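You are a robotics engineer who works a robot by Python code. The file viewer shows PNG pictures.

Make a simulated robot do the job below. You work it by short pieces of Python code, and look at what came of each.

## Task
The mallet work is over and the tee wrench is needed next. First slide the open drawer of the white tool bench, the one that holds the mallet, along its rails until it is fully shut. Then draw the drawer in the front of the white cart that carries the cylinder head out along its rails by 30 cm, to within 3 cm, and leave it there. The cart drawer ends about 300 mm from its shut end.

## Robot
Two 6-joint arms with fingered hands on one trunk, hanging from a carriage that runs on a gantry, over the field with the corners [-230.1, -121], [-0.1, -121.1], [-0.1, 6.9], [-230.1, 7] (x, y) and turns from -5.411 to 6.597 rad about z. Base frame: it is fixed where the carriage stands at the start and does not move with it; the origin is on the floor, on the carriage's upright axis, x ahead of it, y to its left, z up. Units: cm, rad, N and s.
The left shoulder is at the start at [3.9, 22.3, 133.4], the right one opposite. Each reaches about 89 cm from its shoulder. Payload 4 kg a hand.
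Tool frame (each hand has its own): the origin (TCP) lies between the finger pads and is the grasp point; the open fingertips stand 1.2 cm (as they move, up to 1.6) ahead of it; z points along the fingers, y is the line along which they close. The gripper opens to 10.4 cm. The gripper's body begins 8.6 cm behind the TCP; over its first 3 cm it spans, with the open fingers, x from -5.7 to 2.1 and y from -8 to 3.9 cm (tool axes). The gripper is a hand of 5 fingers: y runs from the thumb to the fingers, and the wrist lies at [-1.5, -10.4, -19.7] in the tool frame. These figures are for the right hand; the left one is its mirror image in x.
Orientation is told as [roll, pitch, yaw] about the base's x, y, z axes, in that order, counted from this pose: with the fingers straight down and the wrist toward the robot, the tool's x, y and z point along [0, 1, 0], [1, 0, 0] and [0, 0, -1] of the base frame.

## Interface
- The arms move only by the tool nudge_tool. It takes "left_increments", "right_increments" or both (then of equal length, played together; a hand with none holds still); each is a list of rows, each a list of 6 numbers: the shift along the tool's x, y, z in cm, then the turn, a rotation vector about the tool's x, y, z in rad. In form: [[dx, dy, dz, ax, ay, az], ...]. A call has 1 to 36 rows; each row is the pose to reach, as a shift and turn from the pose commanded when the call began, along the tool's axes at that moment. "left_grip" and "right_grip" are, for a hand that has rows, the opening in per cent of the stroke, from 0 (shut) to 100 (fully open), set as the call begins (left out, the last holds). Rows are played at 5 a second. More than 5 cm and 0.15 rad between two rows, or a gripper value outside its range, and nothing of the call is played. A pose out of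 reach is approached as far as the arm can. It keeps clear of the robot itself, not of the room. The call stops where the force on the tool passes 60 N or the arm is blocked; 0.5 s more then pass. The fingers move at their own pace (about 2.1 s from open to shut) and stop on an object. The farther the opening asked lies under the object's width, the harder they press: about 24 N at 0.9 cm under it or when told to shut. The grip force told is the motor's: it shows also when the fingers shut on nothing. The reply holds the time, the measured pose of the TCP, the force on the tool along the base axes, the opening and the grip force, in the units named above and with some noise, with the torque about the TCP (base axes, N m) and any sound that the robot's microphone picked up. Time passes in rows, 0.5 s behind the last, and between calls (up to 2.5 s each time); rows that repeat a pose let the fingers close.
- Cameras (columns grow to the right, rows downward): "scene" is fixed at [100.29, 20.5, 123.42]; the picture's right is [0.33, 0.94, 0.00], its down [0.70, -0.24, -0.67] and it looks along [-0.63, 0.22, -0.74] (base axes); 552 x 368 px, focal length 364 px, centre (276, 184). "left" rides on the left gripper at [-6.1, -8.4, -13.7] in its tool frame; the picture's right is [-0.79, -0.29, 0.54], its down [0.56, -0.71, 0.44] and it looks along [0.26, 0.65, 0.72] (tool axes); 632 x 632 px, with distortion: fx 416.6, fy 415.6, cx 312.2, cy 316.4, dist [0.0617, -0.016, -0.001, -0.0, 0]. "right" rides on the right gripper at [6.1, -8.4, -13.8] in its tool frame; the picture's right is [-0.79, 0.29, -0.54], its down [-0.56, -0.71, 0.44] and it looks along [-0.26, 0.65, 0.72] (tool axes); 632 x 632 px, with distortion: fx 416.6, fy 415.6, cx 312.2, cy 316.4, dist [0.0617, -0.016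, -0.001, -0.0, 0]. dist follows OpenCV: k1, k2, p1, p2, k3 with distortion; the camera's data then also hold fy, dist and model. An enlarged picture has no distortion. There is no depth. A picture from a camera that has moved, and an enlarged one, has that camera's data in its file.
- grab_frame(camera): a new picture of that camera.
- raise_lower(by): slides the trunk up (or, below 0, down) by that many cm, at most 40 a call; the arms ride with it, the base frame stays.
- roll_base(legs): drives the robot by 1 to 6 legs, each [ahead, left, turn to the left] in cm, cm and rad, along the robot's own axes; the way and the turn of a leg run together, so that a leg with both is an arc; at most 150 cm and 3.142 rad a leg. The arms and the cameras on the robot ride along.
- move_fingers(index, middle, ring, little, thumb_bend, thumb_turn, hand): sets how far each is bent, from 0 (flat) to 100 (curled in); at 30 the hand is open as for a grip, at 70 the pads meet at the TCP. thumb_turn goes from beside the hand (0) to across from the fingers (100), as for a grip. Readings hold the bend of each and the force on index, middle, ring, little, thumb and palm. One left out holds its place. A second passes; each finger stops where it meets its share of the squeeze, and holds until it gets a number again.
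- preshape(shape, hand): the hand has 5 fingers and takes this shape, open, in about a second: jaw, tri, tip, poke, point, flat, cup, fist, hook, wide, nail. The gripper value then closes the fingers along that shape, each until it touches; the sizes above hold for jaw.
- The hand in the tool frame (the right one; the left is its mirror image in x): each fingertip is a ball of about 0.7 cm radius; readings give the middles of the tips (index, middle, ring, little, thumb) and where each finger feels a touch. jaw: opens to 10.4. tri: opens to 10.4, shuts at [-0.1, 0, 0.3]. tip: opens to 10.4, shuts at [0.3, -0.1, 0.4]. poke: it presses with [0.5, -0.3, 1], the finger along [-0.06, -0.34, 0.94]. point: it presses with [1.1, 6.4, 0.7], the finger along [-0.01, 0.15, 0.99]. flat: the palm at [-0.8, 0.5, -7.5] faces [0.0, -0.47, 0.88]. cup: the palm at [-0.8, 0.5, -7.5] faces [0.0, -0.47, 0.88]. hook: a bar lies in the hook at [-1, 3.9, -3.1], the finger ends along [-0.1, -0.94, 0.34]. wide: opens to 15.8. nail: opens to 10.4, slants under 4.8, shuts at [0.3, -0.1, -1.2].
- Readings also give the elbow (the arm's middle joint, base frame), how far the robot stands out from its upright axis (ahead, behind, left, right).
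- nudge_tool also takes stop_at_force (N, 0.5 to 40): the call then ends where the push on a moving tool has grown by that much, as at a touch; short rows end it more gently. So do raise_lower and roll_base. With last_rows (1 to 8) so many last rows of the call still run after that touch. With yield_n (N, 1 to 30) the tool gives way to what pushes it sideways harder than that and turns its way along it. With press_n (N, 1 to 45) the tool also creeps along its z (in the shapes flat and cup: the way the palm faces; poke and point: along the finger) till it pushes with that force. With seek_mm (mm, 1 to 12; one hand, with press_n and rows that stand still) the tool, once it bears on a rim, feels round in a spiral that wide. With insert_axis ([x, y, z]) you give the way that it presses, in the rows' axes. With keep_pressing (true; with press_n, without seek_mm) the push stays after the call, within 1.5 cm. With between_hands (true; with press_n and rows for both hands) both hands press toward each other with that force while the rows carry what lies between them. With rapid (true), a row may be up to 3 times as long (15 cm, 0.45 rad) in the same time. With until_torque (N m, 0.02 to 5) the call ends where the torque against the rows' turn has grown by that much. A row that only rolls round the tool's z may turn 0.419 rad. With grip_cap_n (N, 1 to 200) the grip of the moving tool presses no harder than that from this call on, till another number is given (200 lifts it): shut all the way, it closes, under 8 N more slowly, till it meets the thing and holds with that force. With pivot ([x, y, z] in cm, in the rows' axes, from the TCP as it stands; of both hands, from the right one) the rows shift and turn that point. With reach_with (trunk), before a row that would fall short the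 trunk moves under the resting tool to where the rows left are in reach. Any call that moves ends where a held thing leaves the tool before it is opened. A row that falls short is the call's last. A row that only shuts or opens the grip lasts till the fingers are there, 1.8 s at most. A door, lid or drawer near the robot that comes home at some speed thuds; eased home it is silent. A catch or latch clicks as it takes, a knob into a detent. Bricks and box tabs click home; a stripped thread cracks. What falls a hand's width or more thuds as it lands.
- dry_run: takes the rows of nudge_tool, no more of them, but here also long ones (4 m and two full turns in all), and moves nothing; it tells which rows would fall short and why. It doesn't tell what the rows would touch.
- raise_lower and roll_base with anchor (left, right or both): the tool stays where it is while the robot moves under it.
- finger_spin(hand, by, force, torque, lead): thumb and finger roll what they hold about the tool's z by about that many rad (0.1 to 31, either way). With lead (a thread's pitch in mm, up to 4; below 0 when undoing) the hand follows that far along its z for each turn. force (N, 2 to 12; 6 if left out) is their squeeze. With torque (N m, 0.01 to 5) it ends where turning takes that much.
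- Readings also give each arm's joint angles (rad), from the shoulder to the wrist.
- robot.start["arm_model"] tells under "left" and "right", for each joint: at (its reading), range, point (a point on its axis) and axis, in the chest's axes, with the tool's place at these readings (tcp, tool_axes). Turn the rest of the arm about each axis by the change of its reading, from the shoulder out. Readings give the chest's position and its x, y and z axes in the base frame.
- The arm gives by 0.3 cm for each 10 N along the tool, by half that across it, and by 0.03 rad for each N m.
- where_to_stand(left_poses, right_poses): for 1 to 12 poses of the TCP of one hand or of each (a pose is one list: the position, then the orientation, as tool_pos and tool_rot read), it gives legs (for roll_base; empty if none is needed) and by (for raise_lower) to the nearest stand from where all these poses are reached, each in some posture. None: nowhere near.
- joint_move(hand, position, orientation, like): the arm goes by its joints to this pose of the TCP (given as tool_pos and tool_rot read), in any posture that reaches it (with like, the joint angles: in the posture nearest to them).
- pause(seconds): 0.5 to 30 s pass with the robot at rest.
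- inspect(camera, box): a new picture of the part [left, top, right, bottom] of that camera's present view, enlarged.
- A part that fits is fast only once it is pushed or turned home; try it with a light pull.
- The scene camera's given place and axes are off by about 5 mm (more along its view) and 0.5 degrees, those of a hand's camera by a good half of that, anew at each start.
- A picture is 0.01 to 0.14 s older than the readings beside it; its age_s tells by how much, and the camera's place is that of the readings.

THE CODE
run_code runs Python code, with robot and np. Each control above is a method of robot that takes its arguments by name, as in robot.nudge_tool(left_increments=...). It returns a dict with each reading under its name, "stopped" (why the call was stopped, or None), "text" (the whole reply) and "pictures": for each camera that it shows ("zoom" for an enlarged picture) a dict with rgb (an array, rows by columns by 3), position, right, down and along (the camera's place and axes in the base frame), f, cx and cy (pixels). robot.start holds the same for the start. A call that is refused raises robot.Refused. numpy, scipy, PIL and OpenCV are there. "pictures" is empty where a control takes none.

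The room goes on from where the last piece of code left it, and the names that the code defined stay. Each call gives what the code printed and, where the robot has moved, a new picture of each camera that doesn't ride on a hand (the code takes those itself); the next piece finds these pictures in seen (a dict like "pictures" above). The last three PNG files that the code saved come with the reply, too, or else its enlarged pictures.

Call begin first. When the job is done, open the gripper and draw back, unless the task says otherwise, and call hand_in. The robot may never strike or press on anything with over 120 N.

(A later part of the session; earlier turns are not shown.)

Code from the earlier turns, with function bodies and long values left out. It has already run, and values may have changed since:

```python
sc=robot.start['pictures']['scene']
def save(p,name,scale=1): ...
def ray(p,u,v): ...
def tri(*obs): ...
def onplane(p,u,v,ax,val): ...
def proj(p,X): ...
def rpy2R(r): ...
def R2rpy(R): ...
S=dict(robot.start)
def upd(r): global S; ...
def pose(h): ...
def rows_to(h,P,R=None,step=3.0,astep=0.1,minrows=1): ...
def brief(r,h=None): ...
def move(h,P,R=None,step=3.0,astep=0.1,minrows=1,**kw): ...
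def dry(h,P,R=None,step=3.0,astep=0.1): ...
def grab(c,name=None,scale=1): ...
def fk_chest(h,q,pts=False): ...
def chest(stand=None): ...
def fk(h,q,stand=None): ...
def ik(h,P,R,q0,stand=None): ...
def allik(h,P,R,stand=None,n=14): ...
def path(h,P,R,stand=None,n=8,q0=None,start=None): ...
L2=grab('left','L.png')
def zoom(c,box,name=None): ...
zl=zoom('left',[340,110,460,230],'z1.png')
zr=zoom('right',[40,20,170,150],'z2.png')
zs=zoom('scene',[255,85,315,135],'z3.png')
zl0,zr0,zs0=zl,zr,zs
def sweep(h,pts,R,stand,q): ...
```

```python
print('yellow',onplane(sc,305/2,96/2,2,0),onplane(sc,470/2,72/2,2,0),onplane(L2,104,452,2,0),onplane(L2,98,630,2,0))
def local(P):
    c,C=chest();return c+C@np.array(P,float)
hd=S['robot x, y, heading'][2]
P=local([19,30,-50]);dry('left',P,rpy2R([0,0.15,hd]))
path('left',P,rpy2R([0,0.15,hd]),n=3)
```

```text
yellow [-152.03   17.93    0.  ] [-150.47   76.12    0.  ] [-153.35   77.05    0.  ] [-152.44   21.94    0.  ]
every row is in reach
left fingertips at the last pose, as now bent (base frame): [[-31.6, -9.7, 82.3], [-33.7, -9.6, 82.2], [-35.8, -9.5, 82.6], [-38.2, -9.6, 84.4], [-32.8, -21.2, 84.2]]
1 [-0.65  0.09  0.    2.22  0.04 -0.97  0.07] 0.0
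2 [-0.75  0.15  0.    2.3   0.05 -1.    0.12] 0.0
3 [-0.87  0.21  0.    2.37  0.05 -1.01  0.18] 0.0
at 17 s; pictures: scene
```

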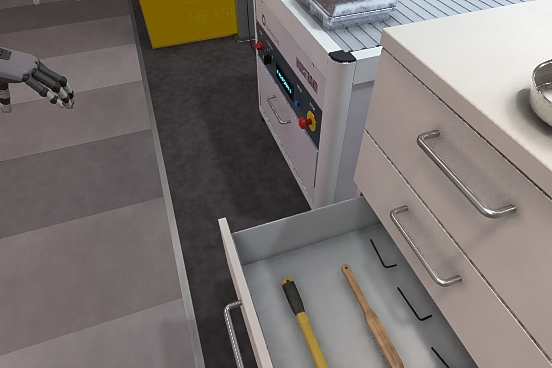

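```python
move('left',local([42,28,-33]),rpy2R([0,-0.45,hd-0.25]))
L3=grab('left','L.png',1.5)
```

```text
t 18.9 stopped: None
  left [-30.37, 7.52, 100.42] [-0.004, -0.445, 1.314] F [0.1, 0.0, -0.2] w 10.37 q [-0.4, 0.456, 0.0, 2.435, 0.312, -0.874, 0.152] elb [-40.5, -39.3, 103.76]
  base [-3.11, -34.91, 1.556] chest [-2.97, -34.74, 133.41] out [48.7, 17.5, 44.5, 34.3]
  > left joints allow a turn about the tool's z of: [2.094, -0.698]
at 19 s; pictures: scene, L.png
```

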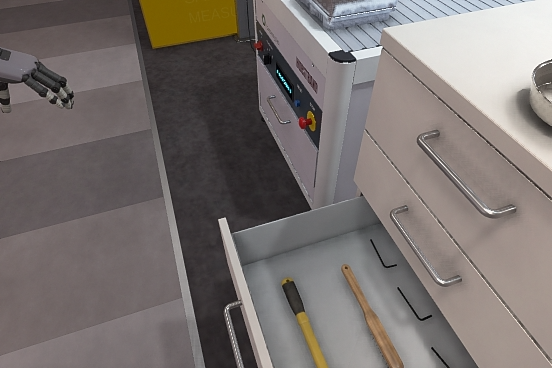

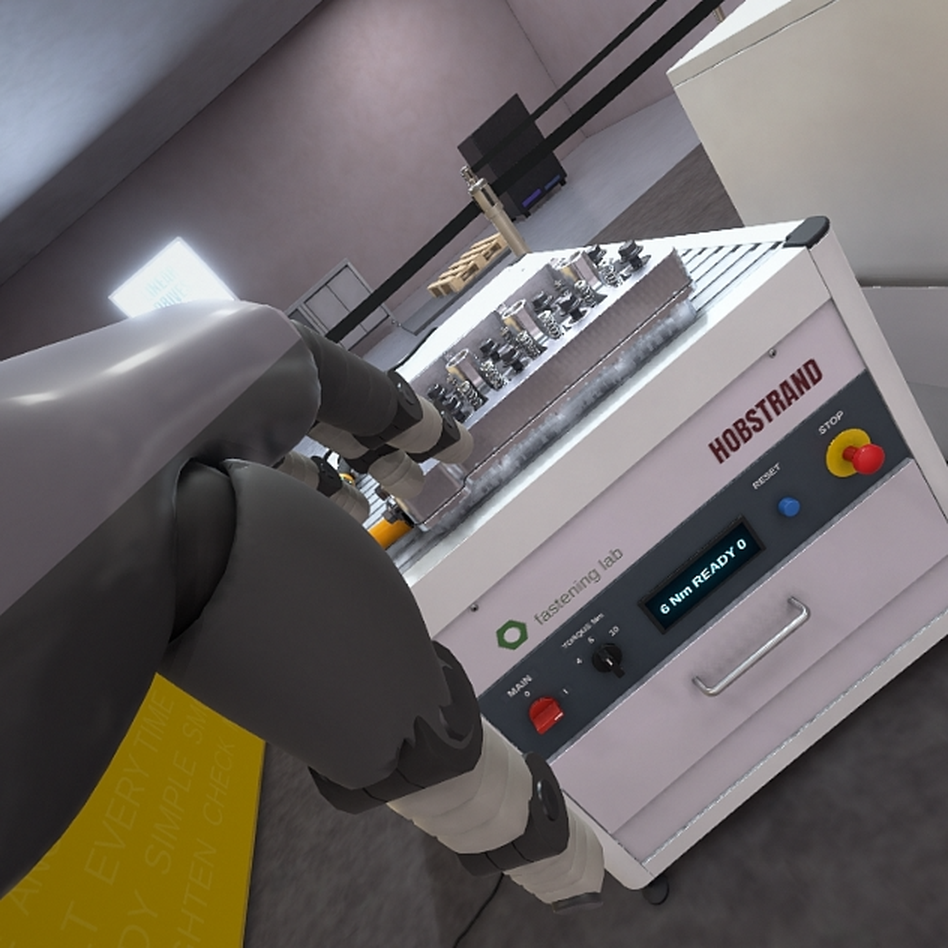

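```python
move('left',local([19,30,-50]),rpy2R([0,0.15,hd]))
def drive_to(x,y,h,**kw):
    x0,y0,h0=S['robot x, y, heading'];d=np.array([x-x0,y-y0]);c,s=np.cos(h0),np.sin(h0)
    legs=[]
    if abs(h-h0)>0.02: legs.append([0,0,float(h-h0)]);c,s=np.cos(h),np.sin(h)
    if np.linalg.norm(d)>0.3: legs.append([float(c*d[0]+s*d[1]),float(-s*d[0]+c*d[1]),0])
    r=upd(robot.roll_base(legs=legs,**kw));brief(r);return r
drive_to(-1.5,-16,1.1)
r=upd(robot.raise_lower(by=-25));brief(r)
```

```text
t 21.4 stopped: None
  left [-33.0, -15.21, 83.33] [0.006, 0.139, 1.557] F [-0.8, -0.4, 0.3] w 10.37 q [-0.869, 0.22, 0.0, 2.361, 0.045, -0.983, 0.188] elb [-33.24, -54.03, 109.46]
  base [-3.12, -34.91, 1.556] chest [-2.99, -34.73, 133.41] out [37.7, 26.8, 36.5, 34.3]
  > left joints allow a turn about the tool's z of: [2.094, -0.524]
t 24.6 stopped: None
  left [-19.39, 15.1, 83.25] [0.006, 0.144, 1.09] F [0.4, -0.4, -0.6] w 10.37 q [-0.867, 0.222, 0.0, 2.361, 0.047, -0.988, 0.188] elb [-36.86, -19.53, 109.38]
  right [37.36, -2.07, 79.98] [-0.003, 0.002, 1.089] F [0.6, -0.2, 0.6] w 10.4 q [-0.55, 0.042, 0.0, 2.124, 0.016, -0.929, 0.033] elb [14.35, -37.07, 102.68]
  base [-1.45, -16.06, 1.094] chest [-1.53, -15.92, 133.51] out [37.7, 26.7, 36.5, 34.3]
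t 28.2 stopped: None
  left [-19.37, 15.09, 58.34] [0.006, 0.144, 1.09] F [0.0, -0.3, 0.1] w 10.37 q [-0.866, 0.218, 0.0, 2.358, 0.047, -0.986, 0.185] elb [-36.58, -19.32, 84.62]
  right [37.23, -2.11, 55.02] [-0.003, 0.002, 1.089] F [-0.4, 0.2, -0.5] w 10.4 q [-0.552, 0.042, 0.0, 2.122, 0.016, -0.927, 0.033] elb [14.44, -37.08, 77.71]
  base [-1.44, -16.02, 1.094] chest [-1.35, -15.86, 108.48] out [37.6, 26.7, 36.5, 34.3]
at 28 s; pictures: scene
```

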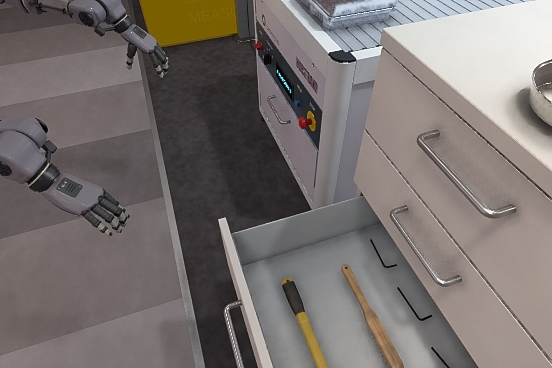

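```python
r=upd(robot.raise_lower(by=-21));brief(r,'right')
RP=rpy2R([0,-0.55,1.3])
path('right',[58,15,49],RP,n=3)
dry('right',[58,15,49],RP)
move('right',[58,15,49],RP,right_grip=0,step=2.5)
print(S['right_fingertips'])
R3=grab('right','R.png')
```

```text
t 31.3 stopped: None
  right [37.33, -2.15, 33.98] [-0.003, 0.002, 1.089] F [0.2, -0.4, 0.6] w 10.4 q [-0.55, 0.044, 0.0, 2.119, 0.016, -0.925, 0.033] elb [14.3, -36.8, 56.57]
  base [-1.44, -16.02, 1.094] chest [-1.46, -15.85, 87.7] out [37.6, 26.7, 36.5, 34.3]
1 [-0.43  0.27  0.    2.11  0.19 -0.83  0.09] 0.0
2 [-0.28  0.46  0.    2.02  0.38 -0.68  0.09] 0.0
3 [-0.09  0.58  0.    1.86  0.67 -0.53 -0.1 ] 0.0
every row is in reach
right fingertips at the last pose, as now bent (base frame): [[58.4, 20.2, 51.8], [60.4, 19.7, 51.7], [62.4, 19.0, 52.1], [64.4, 17.1, 53.4], [56.7, 10.2, 45.7]]
t 34.4 stopped: None
  right [58.08, 15.16, 49.2] [0.003, -0.549, 1.293] F [-0.2, 0.1, -0.6] w 1.89 q [-0.086, 0.576, 0.0, 1.866, 0.665, -0.539, -0.084] elb [37.19, -30.68, 58.41]
  base [-1.44, -16.02, 1.094] chest [-1.49, -15.87, 87.7] out [58.3, 26.7, 36.5, 48.1]
  > right joints allow a turn about the tool's z of: [2.618, -2.269]
[[0.72, 1.67, 0.46], [-1.0, 1.33, 0.42], [-2.71, 1.34, -0.05], [-4.72, 1.82, -1.23], [-0.02, -2.04, 0.3]]
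at 35 s; pictures: scene, R.png
```

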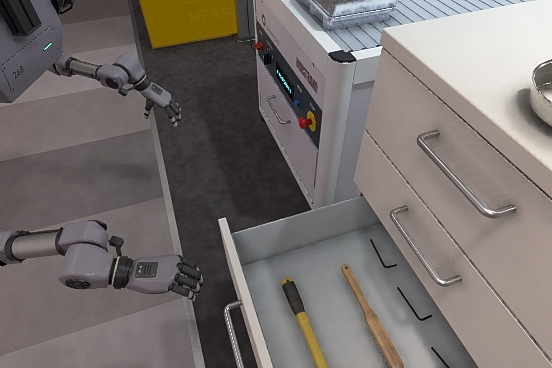

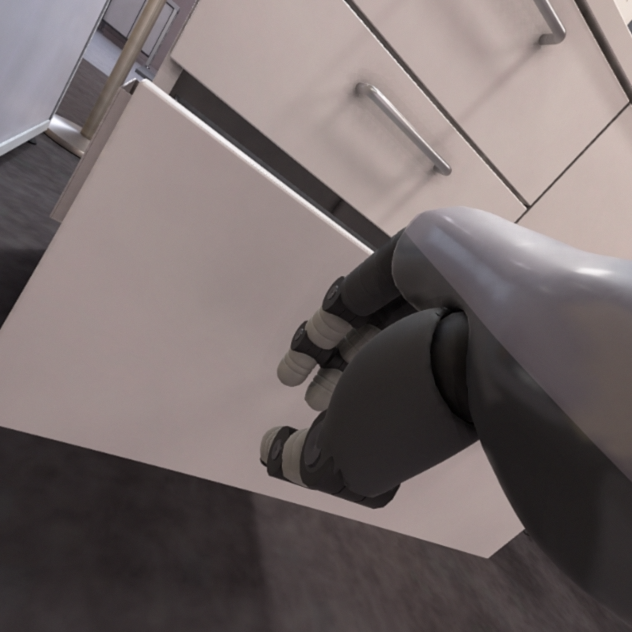

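```python
r=move('right',[58,25,49],RP,step=0.5,stop_at_force=4)
print(r['text'])
```

```text
t 38.6 stopped: stopped in row 16 (right hand): the force on the tool changed by as much as was asked; the commanded pose now lies on the row's line, as far along as the tool got
  right [57.99, 22.24, 48.84] [0.004, -0.551, 1.301] F [-0.5, -0.1, 0.5] w 0.0 q [0.136, 0.382, 0.0, 1.707, 0.641, -0.658, -0.255] elb [35.1, -21.98, 56.51]
  base [-1.44, -16.01, 1.094] chest [-1.46, -15.84, 87.7] out [63.9, 26.7, 36.5, 45.3]
  > right joints allow a turn about the tool's z of: [3.142, -2.618]
  > stopped in row 16 (right hand): the force on the tool changed by as much as was asked; the commanded pose now lies on the row's line, as far along as the tool got
time: 38.6
left_tool_pos: [-19.33, 15.06, 37.34]
left_tool_rot: [0.006, 0.144, 1.09]
left_contact_force: [-0.1, -0.1, -0.2]
left_wrist_torque: [0.01, 0.01, -0.01]
left_width: 10.37
left_grasp_force: 0.1
left_shape: jaw
left_bend: [30.0, 30.0, 30.0, 30.0, 30.0, 98.0]
left_finger forces: [0.0, 0.1, 0.1, 0.0, 0.0, 0.1]
left_fingertips: [[-1.04, 5.84, 0.26], [0.97, 5.9, 0.42], [3.18, 5.92, 0.02], [5.51, 5.51, -1.77], [-0.05, -5.86, 0.16]]
left_joint angles: [-0.866, 0.216, 0.0, 2.356, 0.047, -0.986, 0.185]
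left_elbow: [-37.03, -19.49, 63.25]
right_tool_pos: [57.99, 22.24, 48.84]
right_tool_rot: [0.004, -0.551, 1.301]
right_contact_force: [-0.5, -0.1, 0.5]
right_wrist_torque: [-0.04, -0.01, -0.01]
right_width: 0.0
right_grasp_force: 24.0
right_shape: jaw
right_bend: [70.0, 71.0, 71.0, 71.0, 73.0, 100.0]
right_finger forces: [0.0, 0.1, 0.0, 0.1, 0.0, 0.1]
right_fingertips: [[0.57, 0.33, 0.37], [-0.98, 0.34, 0.41], [-2.64, 0.47, 0.02], [-4.38, 0.51, -1.17], [-0.21, -0.12, 0.19]]
right_joint angles: [0.136, 0.382, 0.0, 1.707, 0.641, -0.658, -0.255]
right_elbow: [35.1, -21.98, 56.51]
right joints allow a turn about the tool's z of: [3.142, -2.618]
trunk travel left (down, up): [-4.9, 75.1]
robot x, y, heading: [-1.44, -16.01, 1.094]
stands out: [63.9, 26.7, 36.5, 45.3]
chest position: [-1.46, -15.84, 87.7]
chest axes: [[0.4616, 0.8871, 0.0], [-0.8871, 0.4616, 0.0], [0.0, 0.0, 1.0]]
stopped in row 16 (right hand): the force on the tool changed by as much as was asked; the commanded pose now lies on the row's line, as far along as the tool got
at 39 s; pictures: scene
```

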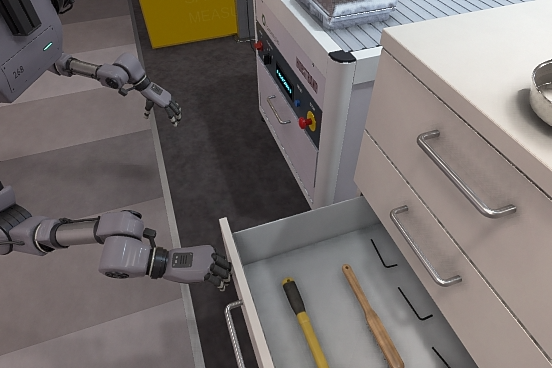

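```python
r=move('right',[58,38.5,49],RP,step=0.5,stop_at_force=25)
print(r['right_finger forces'],[l for l in r['text'].split('\n') if 'touch' in l])
R4=grab('right','R.png')
```

```text
t 45.7 stopped: None
  right [58.03, 38.15, 48.91] [-0.001, -0.556, 1.303] F [1.6, -2.2, -0.5] w 0.0 q [0.595, 0.103, 0.0, 1.133, 0.524, -0.585, -0.468] elb [33.54, -5.07, 60.68]
  base [-1.44, -16.02, 1.094] chest [-1.43, -15.9, 87.7] out [78.1, 26.7, 36.4, 38.3]
  > right_touch: [-, [-0.76, 3.98, -2.69], -, -, -]
  > right joints allow a turn about the tool's z of: [2.094, -0.873]
[0.0, 2.6, 0.0, 0.1, 0.1, 0.0] ['right_touch: [-, [-0.76, 3.98, -2.69], -, -, -]']
at 46 s; pictures: scene, R.png
```

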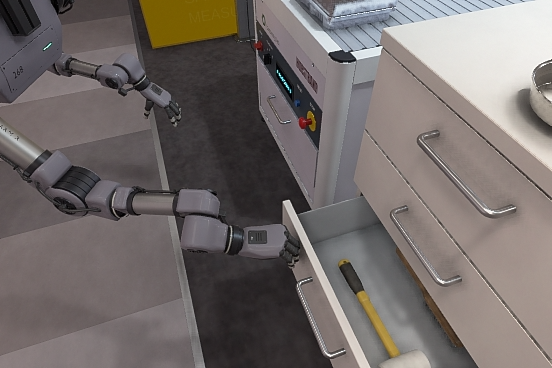

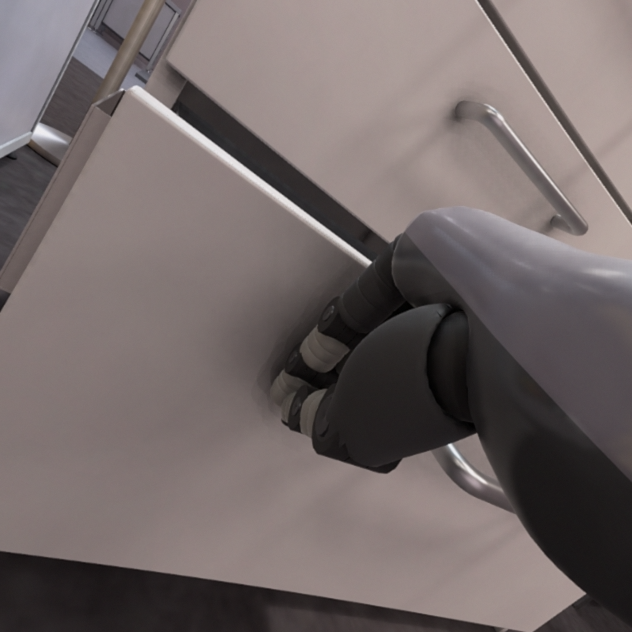

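```python
move('right',[58,35,49],RP,step=1.5)
move('right',[58,14,46],RP,step=3)
drive_to(-1.5,5,S['robot x, y, heading'][2])
```

```text
t 46.7 stopped: None
  right [57.92, 35.04, 49.11] [-0.002, -0.544, 1.296] F [-1.2, 0.4, 0.0] w 0.0 q [0.501, 0.138, 0.0, 1.286, 0.503, -0.644, -0.401] elb [33.4, -7.79, 59.25]
  base [-1.44, -16.02, 1.094] chest [-1.47, -15.86, 87.7] out [75.4, 26.7, 36.5, 39.3]
  > right joints allow a turn about the tool's z of: [2.443, -1.222]
t 49.5 stopped: None
  right [58.15, 14.08, 45.84] [-0.005, -0.544, 1.303] F [-0.1, 0.6, 0.0] w 0.0 q [-0.108, 0.559, 0.0, 1.803, 0.735, -0.476, -0.192] elb [36.48, -31.13, 58.42]
  base [-1.44, -16.02, 1.094] chest [-1.46, -15.83, 87.7] out [57.0, 26.7, 36.5, 48.8]
  > right joints allow a turn about the tool's z of: [2.967, -2.443]
t 51.8 stopped: None
  left [-19.56, 35.42, 37.32] [0.006, 0.144, 1.09] F [0.9, -0.2, 0.5] w 10.37 q [-0.866, 0.218, 0.0, 2.356, 0.047, -0.986, 0.185] elb [-36.74, 0.8, 63.43]
  right [57.87, 34.54, 45.83] [-0.003, -0.549, 1.304] F [0.0, -0.4, 0.0] w 0.0 q [-0.108, 0.559, 0.0, 1.803, 0.737, -0.473, -0.194] elb [36.15, -10.66, 58.15]
  base [-1.7, 4.94, 1.087] chest [-1.7, 4.48, 87.56] out [56.8, 26.8, 36.4, 48.9]
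at 52 s; pictures: scene
```

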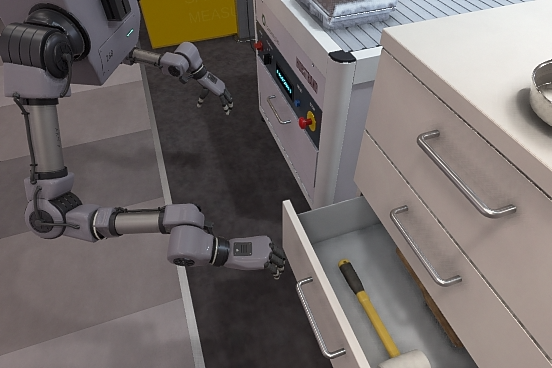

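```python
dry('right',[58,59,46],RP)
r=move('right',[58,54,46],RP,step=0.6,stop_at_force=20)
R5=grab('right','R.png')
```

```text
every row is in reach
right fingertips at the last pose, as now bent (base frame): [[57.5, 59.9, 46.0], [59.0, 59.3, 46.0], [60.6, 58.8, 46.3], [62.2, 57.8, 47.4], [58.1, 59.1, 46.0]]
t 60.2 stopped: None
  right [57.88, 53.91, 45.87] [-0.002, -0.55, 1.302] F [-0.7, -1.5, -1.1] w 0.0 q [0.459, 0.164, 0.0, 1.253, 0.602, -0.581, -0.485] elb [32.94, 10.93, 58.45]
  base [-1.7, 4.95, 1.087] chest [-1.71, 4.53, 87.56] out [74.0, 26.8, 36.4, 40.7]
  > right_touch: [-, [-0.82, 4.03, -2.64], -, -, -]
  > right joints allow a turn about the tool's z of: [2.443, -1.222]
at 60 s; pictures: scene, R.png
```

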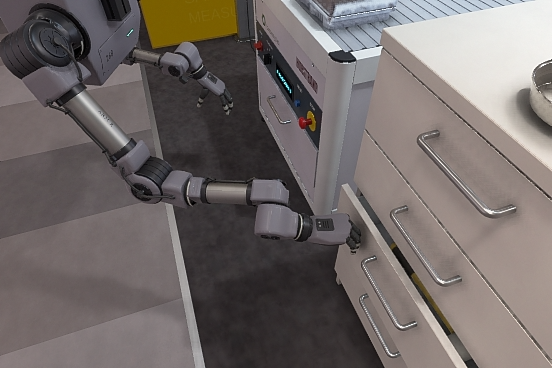

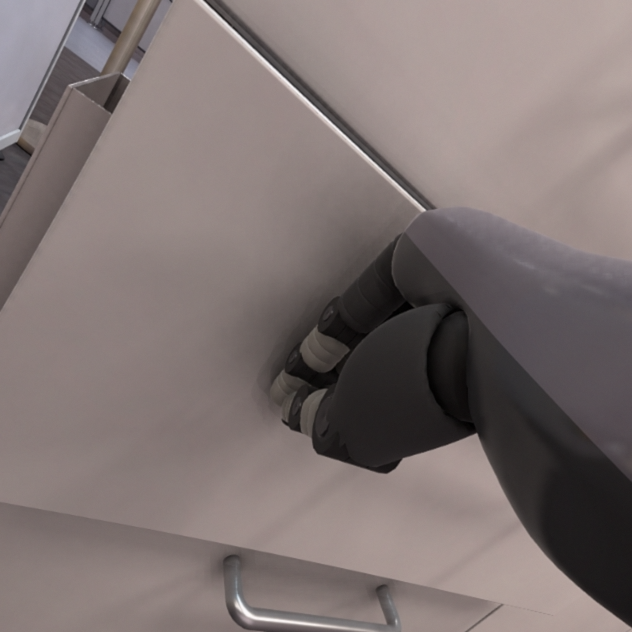

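```python
r=move('right',[58,59.5,46],RP,step=0.2,stop_at_force=14)
r=upd(robot.pause(seconds=0.6));brief(r,'right')
R6=grab('right','R.png')
zs1=zoom('scene',[320,110,470,260],'z1.png')
```

```text
t 65.0 stopped: stopped in row 21 (right hand): the force on the tool changed by as much as was asked; the commanded pose now lies on the row's line, as far along as the tool got
  right [58.17, 57.29, 46.11] [-0.004, -0.561, 1.298] F [-1.7, -7.1, 1.2] w 0.0 q [0.567, 0.122, 0.0, 1.096, 0.6, -0.522, -0.536] elb [33.24, 14.24, 60.31]
  base [-1.69, 4.95, 1.087] chest [-1.7, 4.49, 87.66] out [76.9, 26.9, 36.3, 39.3]
  > right_touch: [-, [-0.73, 3.98, -2.54], -, -, -]
  > right joints allow a turn about the tool's z of: [0.349, -0.873]
  > heard: click
  > stopped in row 21 (right hand): the force on the tool changed by as much as was asked; the commanded pose now lies on the row's line, as far along as the tool got
t 65.6 stopped: None
  right [58.17, 57.29, 46.11] [-0.005, -0.561, 1.298] F [-1.2, -7.1, 1.4] w 0.0 q [0.567, 0.122, 0.0, 1.096, 0.6, -0.522, -0.538] elb [33.24, 14.24, 60.31]
  base [-1.7, 4.95, 1.087] chest [-1.72, 4.5, 87.66] out [76.9, 26.9, 36.3, 39.3]
  > left_mean force: [-0.29, 0.0, -0.12]
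  > right_mean force: [-0.67, -7.71, 0.61]
  > right_touch: [-, [-0.84, 3.93, -2.68], -, -, -]
at 66 s; pictures: scene, R.png, z1.png
```

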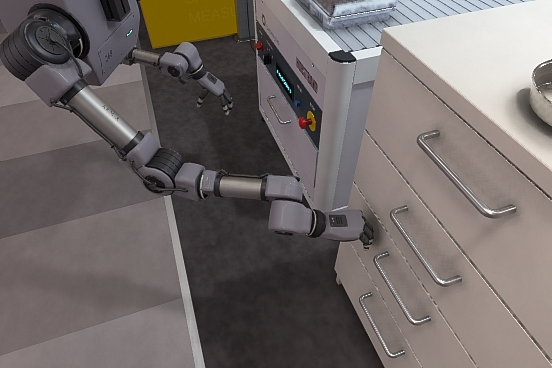

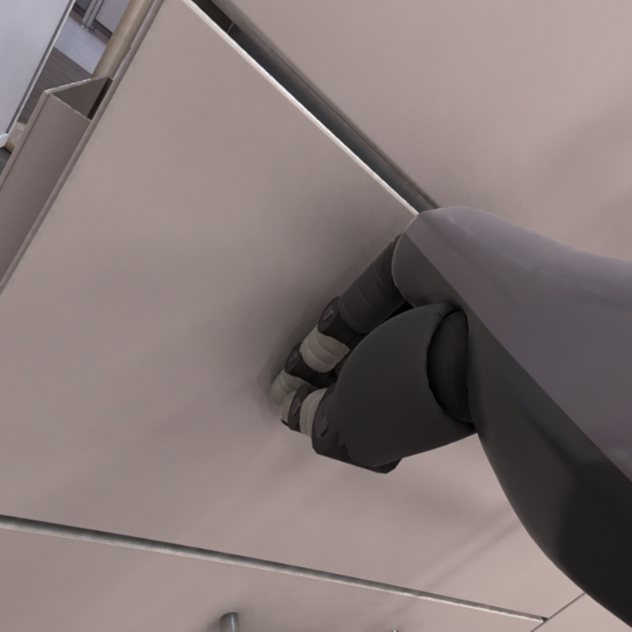

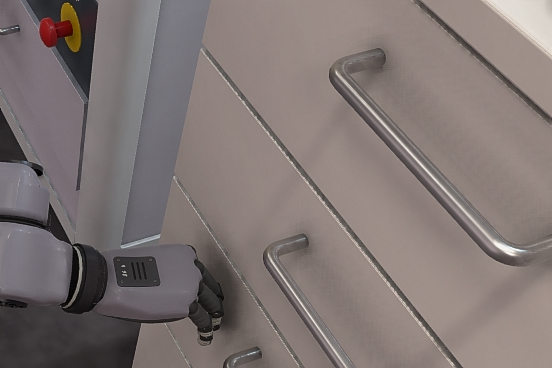

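```python
move('right',[58,54,46],RP,step=0.6)
move('right',[56,36,47],RP,step=2.5)
upd(robot.pause(seconds=1))
R7=grab('right','R.png')
zs2=zoom('scene',[320,190,480,368],'z1.png')
```

```text
t 67.2 stopped: None
  right [58.13, 54.37, 46.04] [0.007, -0.536, 1.297] F [-0.9, -0.3, -0.5] w 0.0 q [0.478, 0.161, 0.0, 1.234, 0.592, -0.595, -0.476] elb [33.23, 11.44, 58.75]
  base [-1.7, 4.95, 1.087] chest [-1.77, 4.66, 87.59] out [74.5, 26.7, 36.5, 40.6]
  > right joints allow a turn about the tool's z of: [2.443, -1.047]
t 69.4 stopped: None
  right [55.96, 36.05, 47.18] [0.001, -0.555, 1.3] F [0.3, -0.4, -0.2] w 0.0 q [-0.094, 0.496, 0.0, 1.854, 0.634, -0.529, -0.143] elb [34.31, -9.45, 56.95]
  base [-1.7, 4.95, 1.087] chest [-1.77, 4.67, 87.59] out [57.3, 26.7, 36.5, 46.3]
  > right joints allow a turn about the tool's z of: [2.793, -2.269]
at 70 s; pictures: scene, R.png, z1.png
```

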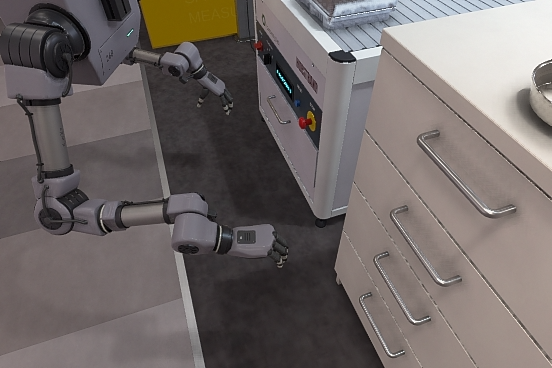

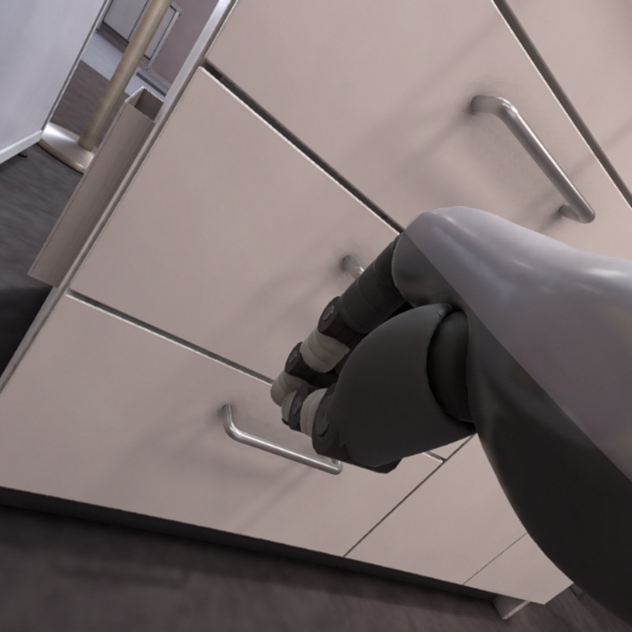

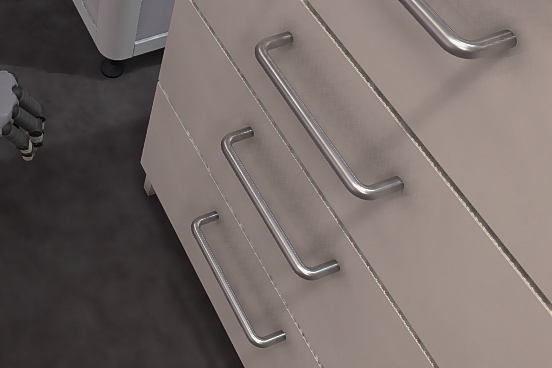

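```python
for bx in (-40,-46):
 for by in (-3,3):
  for cz in (85,):
   for pit in (-0.95,-1.15):
    stand=(bx,by,1.571,cz)
    ok,Q=sweep('right',[[-14,y,33] for y in (61,53,45,37,30,24)],rpy2R([0,pit,1.571]),stand,np.array([0.3,0.1,0,1.0,0,0.6,0]))
    print(bx,by,cz,pit,ok);print(Q)
```

```text
-40 -3 85 -0.95 True
[[ 0.25 -0.02  0.    0.87  0.01  0.48 -0.03]
 [-0.02 -0.02  0.    1.2  -0.    0.41 -0.02]
 [-0.24 -0.03  0.    1.41 -0.02  0.43 -0.01]
 [-0.45 -0.03  0.    1.55 -0.03  0.5  -0.  ]
 [-0.62 -0.03  0.    1.62 -0.03  0.6   0.  ]
 [-0.75 -0.03  0.    1.64 -0.03  0.71  0.  ]]
-40 -3 85 -1.15 True
[[ 0.45 -0.02  0.    0.36  0.    0.99 -0.02]
 [ 0.07 -0.02  0.    0.93 -0.    0.8  -0.02]
 [-0.17 -0.02  0.    1.18 -0.01  0.79 -0.01]
 [-0.37 -0.02  0.    1.33 -0.02  0.84 -0.01]
 [-0.53 -0.03  0.    1.4  -0.02  0.93 -0.01]
 [-0.66 -0.03  0.    1.42 -0.02  1.03 -0.  ]]
-40 3 85 -0.95 True
[[ 0.04 -0.02  0.    1.13  0.    0.42 -0.02]
 [-0.19 -0.02  0.    1.37 -0.01  0.42 -0.01]
 [-0.4  -0.03  0.    1.52 -0.02  0.47 -0.  ]
 [-0.6  -0.03  0.    1.61 -0.03  0.58  0.  ]
 [-0.75 -0.03  0.    1.64 -0.03  0.71  0.  ]
 [-0.87 -0.03  0.    1.63 -0.03  0.83  0.  ]]
-40 3 85 -1.15 True
[[ 0.14 -0.02  0.    0.84 -0.    0.82 -0.02]
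 [-0.11 -0.02  0.    1.13 -0.01  0.78 -0.01]
 [-0.33 -0.02  0.    1.3  -0.02  0.82 -0.01]
 [-0.51 -0.02  0.    1.39 -0.02  0.91 -0.01]
 [-0.66 -0.03  0.    1.42 -0.02  1.03 -0.  ]
 [-0.76 -0.03  0.    1.41 -0.02  1.15 -0.  ]]
-46 -3 85 -0.95 True
[[ 0.28  0.09  0.    0.78 -0.04  0.54  0.12]
 [-0.    0.1   0.    1.15  0.01  0.45  0.09]
 [-0.24  0.11  0.    1.38  0.07  0.45  0.05]
 [-0.45  0.13  0.    1.54  0.12  0.51  0.01]
 [-0.62  0.14  0.    1.61  0.14  0.61 -0.01]
 [-0.75  0.14  0.    1.63  0.15  0.71 -0.01]]
-46 -3 85 -1.15 False
[[ 0.53  0.07  0.    0.18 -0.02  1.07  0.08]
 [ 0.48  0.09  0.    0.03 -0.03  1.37  0.1 ]
 [ 0.35  0.1   0.    0.03 -0.03  1.58  0.12]
 [ 0.23  0.11  0.    0.03 -0.02  1.76  0.13]
 [ 0.12  0.11  0.    0.03 -0.01  1.91  0.13]
 [ 0.02  0.11  0.    0.03  0.    2.01  0.13]]
-46 3 85 -0.95 True
[[ 0.06  0.1   0.    1.07 -0.01  0.46  0.1 ]
 [-0.18  0.11  0.    1.33  0.05  0.44  0.06]
 [-0.4   0.13  0.    1.5   0.11  0.49  0.02]
 [-0.6   0.14  0.    1.6   0.14  0.59 -0.01]
 [-0.75  0.14  0.    1.63  0.15  0.71 -0.01]
 [-0.87  0.14  0.    1.62  0.14  0.84 -0.01]]
-46 3 85 -1.15 True
[[ 0.17  0.08  0.    0.77  0.01  0.86  0.08]
 [-0.1   0.1   0.    1.08  0.04  0.81  0.06]
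 [-0.31  0.11  0.    1.27  0.07  0.84  0.04]
 [-0.5   0.11  0.    1.37  0.09  0.93  0.03]
 [-0.65  0.12  0.    1.4   0.1   1.04  0.02]
 [-0.75  0.12  0.    1.39  0.1   1.16  0.02]]
at 70 s; pictures: none, as the robot has not moved
```

```python
hd=S['robot x, y, heading'][2]
move('right',local([34,-28,-50]),rpy2R([0,-0.4,hd]))
drive_to(-3,-18,S['robot x, y, heading'][2])
drive_to(-45,-18,1.571)
```

```text
t 73.2 stopped: None
  right [38.73, 21.8, 37.45] [-0.002, -0.402, 1.093] F [-0.3, -0.2, -0.7] w 0.0 q [-0.635, 0.044, 0.0, 2.082, -0.01, -0.396, 0.052] elb [12.83, -18.69, 58.1]
  base [-1.7, 4.95, 1.087] chest [-1.8, 4.63, 87.59] out [36.8, 26.7, 36.5, 34.2]
  > right joints allow a turn about the tool's z of: [0.524, -2.443]
t 75.6 stopped: None
  left [-21.01, 12.36, 37.27] [0.006, 0.14, 1.091] F [-0.3, -0.4, 0.6] w 10.37 q [-0.866, 0.216, 0.0, 2.356, 0.047, -0.984, 0.183] elb [-38.54, -22.25, 63.44]
  right [37.46, -1.53, 37.63] [-0.001, -0.398, 1.092] F [0.2, -0.2, 0.4] w 0.0 q [-0.634, 0.042, 0.0, 2.086, -0.01, -0.41, 0.049] elb [11.59, -42.15, 58.03]
  base [-3.15, -18.64, 1.09] chest [-3.02, -18.57, 87.56] out [36.9, 26.6, 36.5, 34.1]
t 80.0 stopped: None
  left [-75.44, 0.39, 37.33] [0.005, 0.142, 1.581] F [-0.8, -0.4, 0.6] w 10.37 q [-0.866, 0.216, 0.0, 2.356, 0.047, -0.986, 0.185] elb [-74.3, -38.27, 63.6]
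  right [-17.4, 15.79, 37.52] [0.001, -0.396, 1.583] F [0.3, 0.4, 0.0] w 0.0 q [-0.634, 0.042, 0.0, 2.086, -0.01, -0.41, 0.049] elb [-21.02, -31.97, 58.06]
  base [-44.94, -18.26, 1.582] chest [-45.12, -18.35, 87.73] out [36.8, 26.7, 36.6, 34.0]
at 80 s; pictures: scene
```

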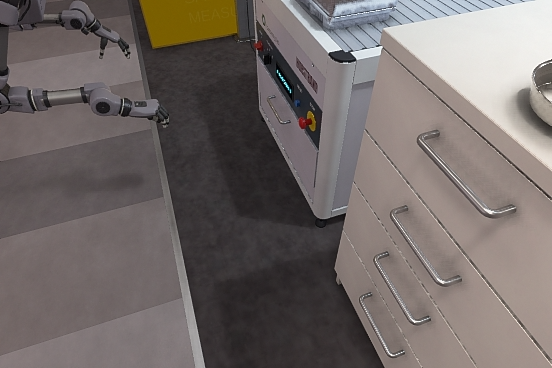

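```python
RG=rpy2R([0,-1.1,1.571])
r=upd(robot.raise_lower(by=-2.5))
path('right',[-16,22,33],RG,n=6)
dry('right',[-16,22,33],RG)
move('right',[-16,22,33],RG,right_grip=50,astep=0.07)
drive_to(-45,1,S['robot x, y, heading'][2])
print(S['right_fingertips'])
R8=grab('right','R.png')
```

```text
1 [-0.63  0.05  0.    1.99 -0.05 -0.2   0.1 ] 0.0
2 [-0.61  0.06  0.    1.89 -0.03 -0.01  0.08] 0.43
3 [-0.6   0.12  0.    1.95  0.83  0.07 -0.72] 0.0
4 [-0.58  0.15  0.    1.95  1.12  0.11 -0.98] 1.84
5 [-0.47  0.05  0.    1.53  0.06  0.56 -0.01] 0.0
6 [-0.39  0.05  0.    1.37  0.05  0.77  0.  ] 0.0
right hand would fall short: row 3, 4, 5, 6 (row 3: the arm can't take that pose from this posture; short by 0.8 cm and 0.087 rad; another posture of the arm reaches the last pose; with reach_with the robot looks for a place from which the rows are in reach)
right fingertips at the last pose, as now bent (base frame): [[-16.6, 22.7, 33.2], [-15.0, 22.6, 33.1], [-13.4, 22.3, 33.4], [-11.6, 21.3, 34.1], [-15.9, 22.2, 32.9]]
t 82.2 stopped: None
  right [-17.1, 17.52, 34.49] [-0.002, -0.585, 1.586] F [0.4, -0.2, -0.1] w 5.09 q [-0.613, 0.051, 0.0, 1.895, -0.192, -0.054, 0.237] elb [-20.85, -31.46, 55.62]
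  base [-44.96, -18.26, 1.582] chest [-44.95, -18.24, 85.27] out [40.0, 26.7, 36.4, 34.4]
  > right hand out of reach, approached as far as the arm can: row 4 (row 4: the arm can't take that pose from this posture; short by 0.7 cm and 0.07 rad)
  > right joints allow a turn about the tool's z of: [0.0, 0.0]
t 84.4 stopped: None
  left [-75.19, 19.6, 34.84] [0.005, 0.142, 1.579] F [0.9, 0.3, 0.4] w 10.37 q [-0.864, 0.215, 0.0, 2.353, 0.047, -0.983, 0.182] elb [-74.63, -18.61, 61.02]
  right [-16.81, 36.5, 34.34] [-0.002, -0.586, 1.581] F [-1.0, -0.4, -0.5] w 5.09 q [-0.611, 0.049, 0.0, 1.894, -0.192, -0.051, 0.237] elb [-20.9, -12.78, 55.33]
  base [-44.67, 0.8, 1.576] chest [-44.93, 0.76, 85.26] out [39.9, 26.8, 36.5, 34.3]
[[0.83, 3.26, 0.42], [-0.91, 3.32, 0.4], [-2.88, 3.3, -0.04], [-4.96, 3.44, -1.23], [-0.02, -3.36, 0.27]]
at 84 s; pictures: scene, R.png
```

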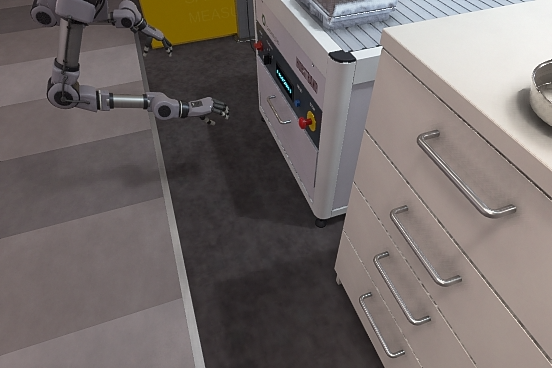

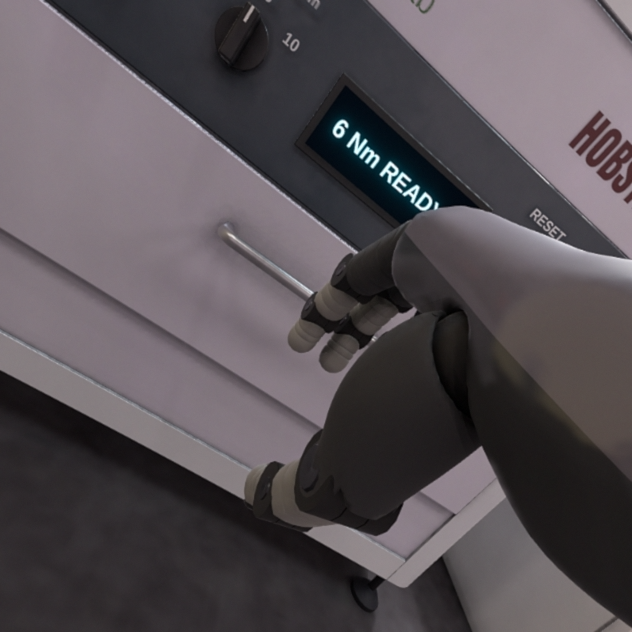

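```python
q,e=ik('right',[-16,38,34],RG,[-0.4,0.05,0,1.37,0.05,0.77,0]);print(q,e)
q0=np.array(S['right_joint angles'])
for t in (.25,.5,.75): print(fk('right',q0+(q-q0)*t)[0])
r=upd(robot.joint_move(hand='right',position=[-16,38,34],orientation=[0,-1.1,1.571],like=[float(a) for a in q]));brief(r,'right')
R9=grab('right','R.png')
move('right',[-16,50,34],RG,step=2)
R10=grab('right','R2.png')
```

```text
[-0.48  0.05  0.    1.46  0.05  0.77  0.  ] 3.413189315645405e-12
[-17.5  37.6  33.9]
[-17.52  38.23  33.71]
[-17.    38.38  33.76]
t 86.7 stopped: None
  right [-15.92, 38.02, 34.07] [-0.003, -1.098, 1.576] F [0.3, 0.9, -0.3] w 5.13 q [-0.48, 0.049, 0.0, 1.457, 0.047, 0.766, 0.002] elb [-20.85, -8.43, 53.37]
  base [-44.67, 0.81, 1.576] chest [-44.81, 0.92, 85.17] out [39.9, 26.7, 36.5, 35.3]
t 88.5 stopped: None
  right [-16.14, 50.16, 33.96] [-0.004, -1.098, 1.578] F [0.4, -0.9, 0.5] w 5.13 q [-0.173, 0.04, 0.0, 1.251, 0.026, 0.667, 0.014] elb [-20.89, 2.05, 50.89]
  base [-44.67, 0.81, 1.576] chest [-44.81, 0.9, 85.17] out [51.9, 26.7, 36.5, 35.2]
  > right joints allow a turn about the tool's z of: [2.443, -3.142]
at 89 s; pictures: scene, R.png, R2.png
```

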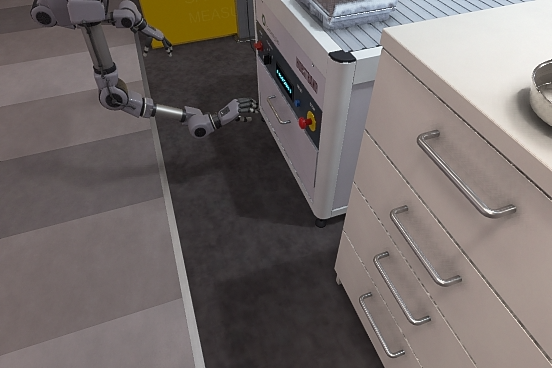

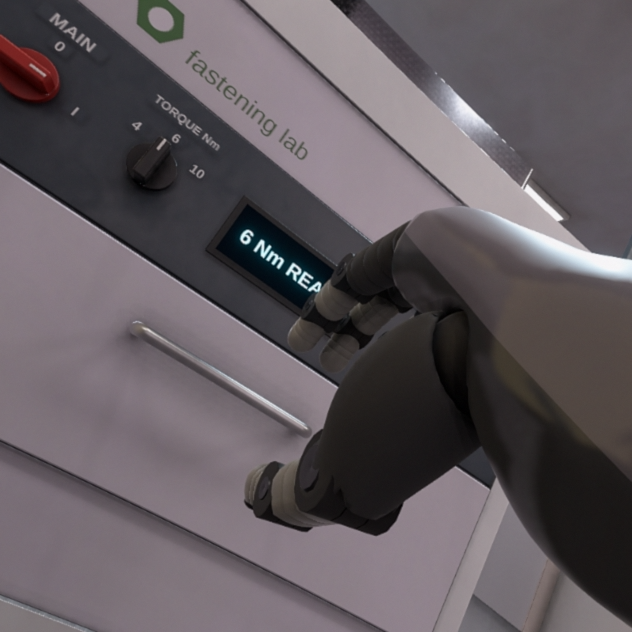

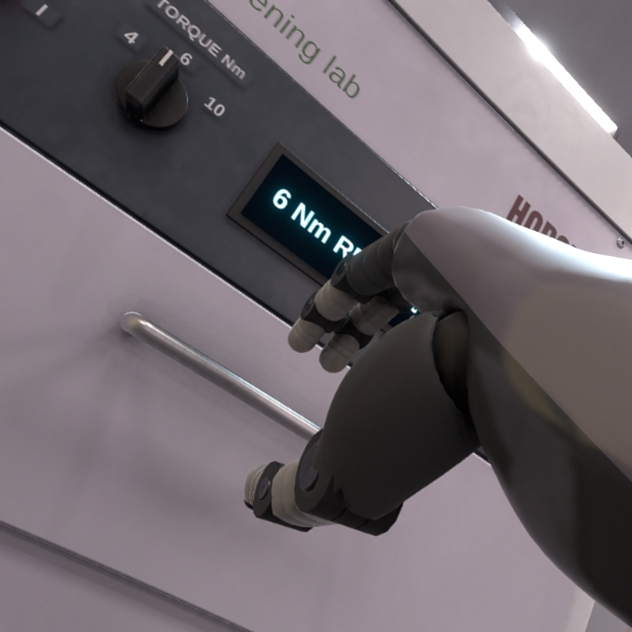

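```python
for p in (R8,R9,R10):
    print(p['position'],[proj(p,X) for X in ([-24.18,63.2,33.05],[-24.0,59.9,33.05],[-18,59.8,33.05],[-6.3,59.8,33.05])])
print(tri((R8,223,230),(R9,136,328),(R10,131,322),(zl0,110,440),(zr0,127,103)))
for p,uv in ((R8,(280,273)),(R9,(220,378)),(R10,(230,381))): print(onplane(p,*uv,1,59.8))
print('bar radius px->cm', 21/416*np.linalg.norm(onplane(R10,230,381,1,59.8)-R10['position']))
zr1=zoom('right',[90,280,330,520],'z1.png')
```

```text
[-22.99  21.83  41.12] [array([228.66, 226.2 ]), array([225.41, 232.6 ]), array([279.83, 272.48]), array([374.4 , 341.09])]
[-22.04  22.13  32.72] [array([135.43, 331.47]), array([135.72, 331.26]), array([198.54, 369.24]), array([305.52, 434.86])]
[-22.3   34.06  32.7 ] [array([132.12, 326.49]), array([132.03, 325.58]), array([222.43, 380.44]), array([369.03, 471.19])]
(array([-24.26,  62.89,  33.06]), array([0.58, 0.27, 0.22, 0.29, 0.13]))
[-17.96  59.8   33.02]
[-16.02  59.8   33.36]
[-17.59  59.8   33.25]
bar radius px->cm 1.3212377317738593
at 89 s; pictures: z1.png
```

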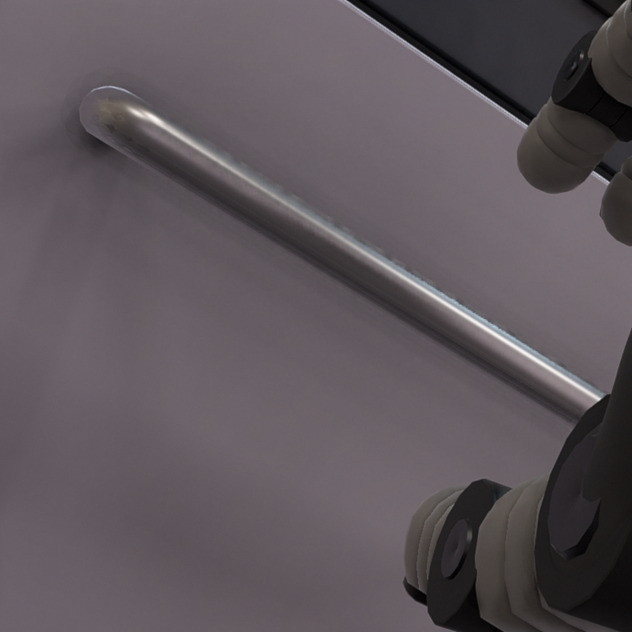

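```python
move('right',[-16,56,33.6],RG,step=1.0,right_grip=40)
r=move('right',[-16,60.1,33.1],RG,step=0.3,stop_at_force=3)
R11=grab('right','R.png')
zs3=zoom('scene',[235,80,315,140],'z1.png')
print(S['right_fingertips'])
```

```text
t 90.3 stopped: None
  right [-16.01, 56.04, 33.65] [0.004, -1.102, 1.564] F [-0.3, 0.3, 0.0] w 4.17 q [0.009, 0.037, 0.0, 1.047, 0.021, 0.693, 0.021] elb [-21.55, 8.51, 50.98]
  base [-44.67, 0.81, 1.576] chest [-44.8, 0.93, 85.17] out [57.6, 26.7, 36.4, 35.3]
  > right joints allow a turn about the tool's z of: [2.443, -3.142]
t 93.7 stopped: None
  right [-15.69, 59.94, 33.15] [0.004, -1.102, 1.564] F [-1.0, 0.7, 0.2] w 4.17 q [0.162, 0.038, 0.0, 0.829, 0.012, 0.757, 0.03] elb [-21.6, 13.46, 51.61]
  base [-44.67, 0.81, 1.576] chest [-44.81, 0.91, 85.17] out [61.6, 26.7, 36.5, 35.6]
  > right joints allow a turn about the tool's z of: [2.443, -3.142]
[[0.78, 2.78, 0.45], [-1.04, 2.81, 0.39], [-2.86, 2.76, -0.1], [-4.88, 2.91, -1.3], [0.03, -2.83, 0.28]]
at 94 s; pictures: scene, R.png, z1.png
```

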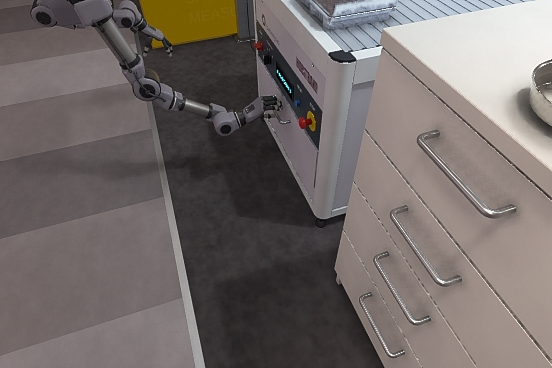

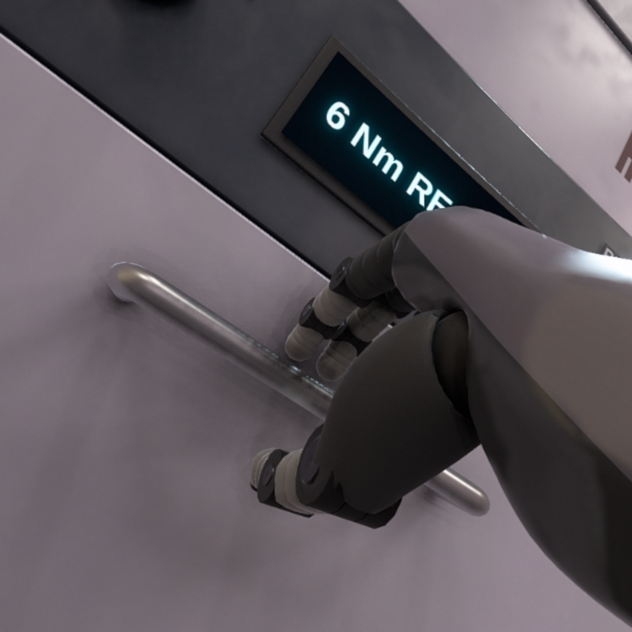

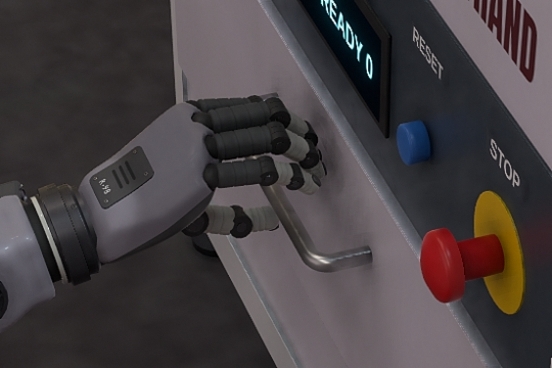

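```python
print('rb',tri((R11,478,502),(zl0,519,190),(zr0,490,449),(zs0,253,277)))
print(onplane(R11,230,340,1,59.8))
move('right',[-15.8,60.3,33.05],RG,step=0.2,stop_at_force=3,right_grip=30)
r=upd(robot.nudge_tool(right_increments=[[0]*6]*8,right_grip=0));brief(r,'right')
print(r['right_grasp_force'],r['right_finger forces'],r['right_fingertips'])
R12=grab('right','R.png')
zs3=zoom('scene',[235,80,315,140],'z1.png')
```

```text
rb (array([-6.39, 59.72, 33.2 ]), array([0.17, 0.25, 0.42, 0.27]))
[-19.92  59.8   33.33]
t 94.6 stopped: None
  right [-16.09, 60.35, 32.95] [0.004, -1.102, 1.564] F [0.2, -0.3, 0.4] w 3.11 q [0.175, 0.035, 0.0, 0.813, 0.01, 0.763, 0.028] elb [-21.58, 14.0, 51.9]
  base [-44.67, 0.81, 1.576] chest [-44.81, 0.94, 85.17] out [61.6, 26.7, 36.4, 35.4]
  > right joints allow a turn about the tool's z of: [2.443, -3.142]
t 97.9 stopped: None
  right [-16.14, 60.41, 32.83] [0.004, -1.105, 1.567] F [0.4, 1.8, -0.3] w 0.0 q [0.183, 0.035, 0.0, 0.794, 0.009, 0.771, 0.03] elb [-21.35, 14.25, 52.12]
  base [-44.67, 0.81, 1.576] chest [-44.82, 0.94, 85.17] out [60.8, 26.7, 36.5, 35.4]
  > left_mean force: [0.05, -0.23, 0.05]
  > right_mean force: [0.03, 0.81, 0.08]
  > right_touch: [[0.68, 0.51, -1.38], -, [-2.7, 0.36, -1.04], [-4.52, 0.5, -1.47], [-0.02, -0.46, -0.44]]
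  > right joints allow a turn about the tool's z of: [2.443, -3.142]
23.9 [5.1, 0.0, 1.8, 1.9, 23.3, 0.0] [[0.54, 0.35, 0.36], [-1.0, 0.0, 0.23], [-2.64, -0.13, 0.01], [-4.47, 0.95, -1.21], [-0.02, -0.55, 0.2]]
at 98 s; pictures: scene, R.png, z1.png
```

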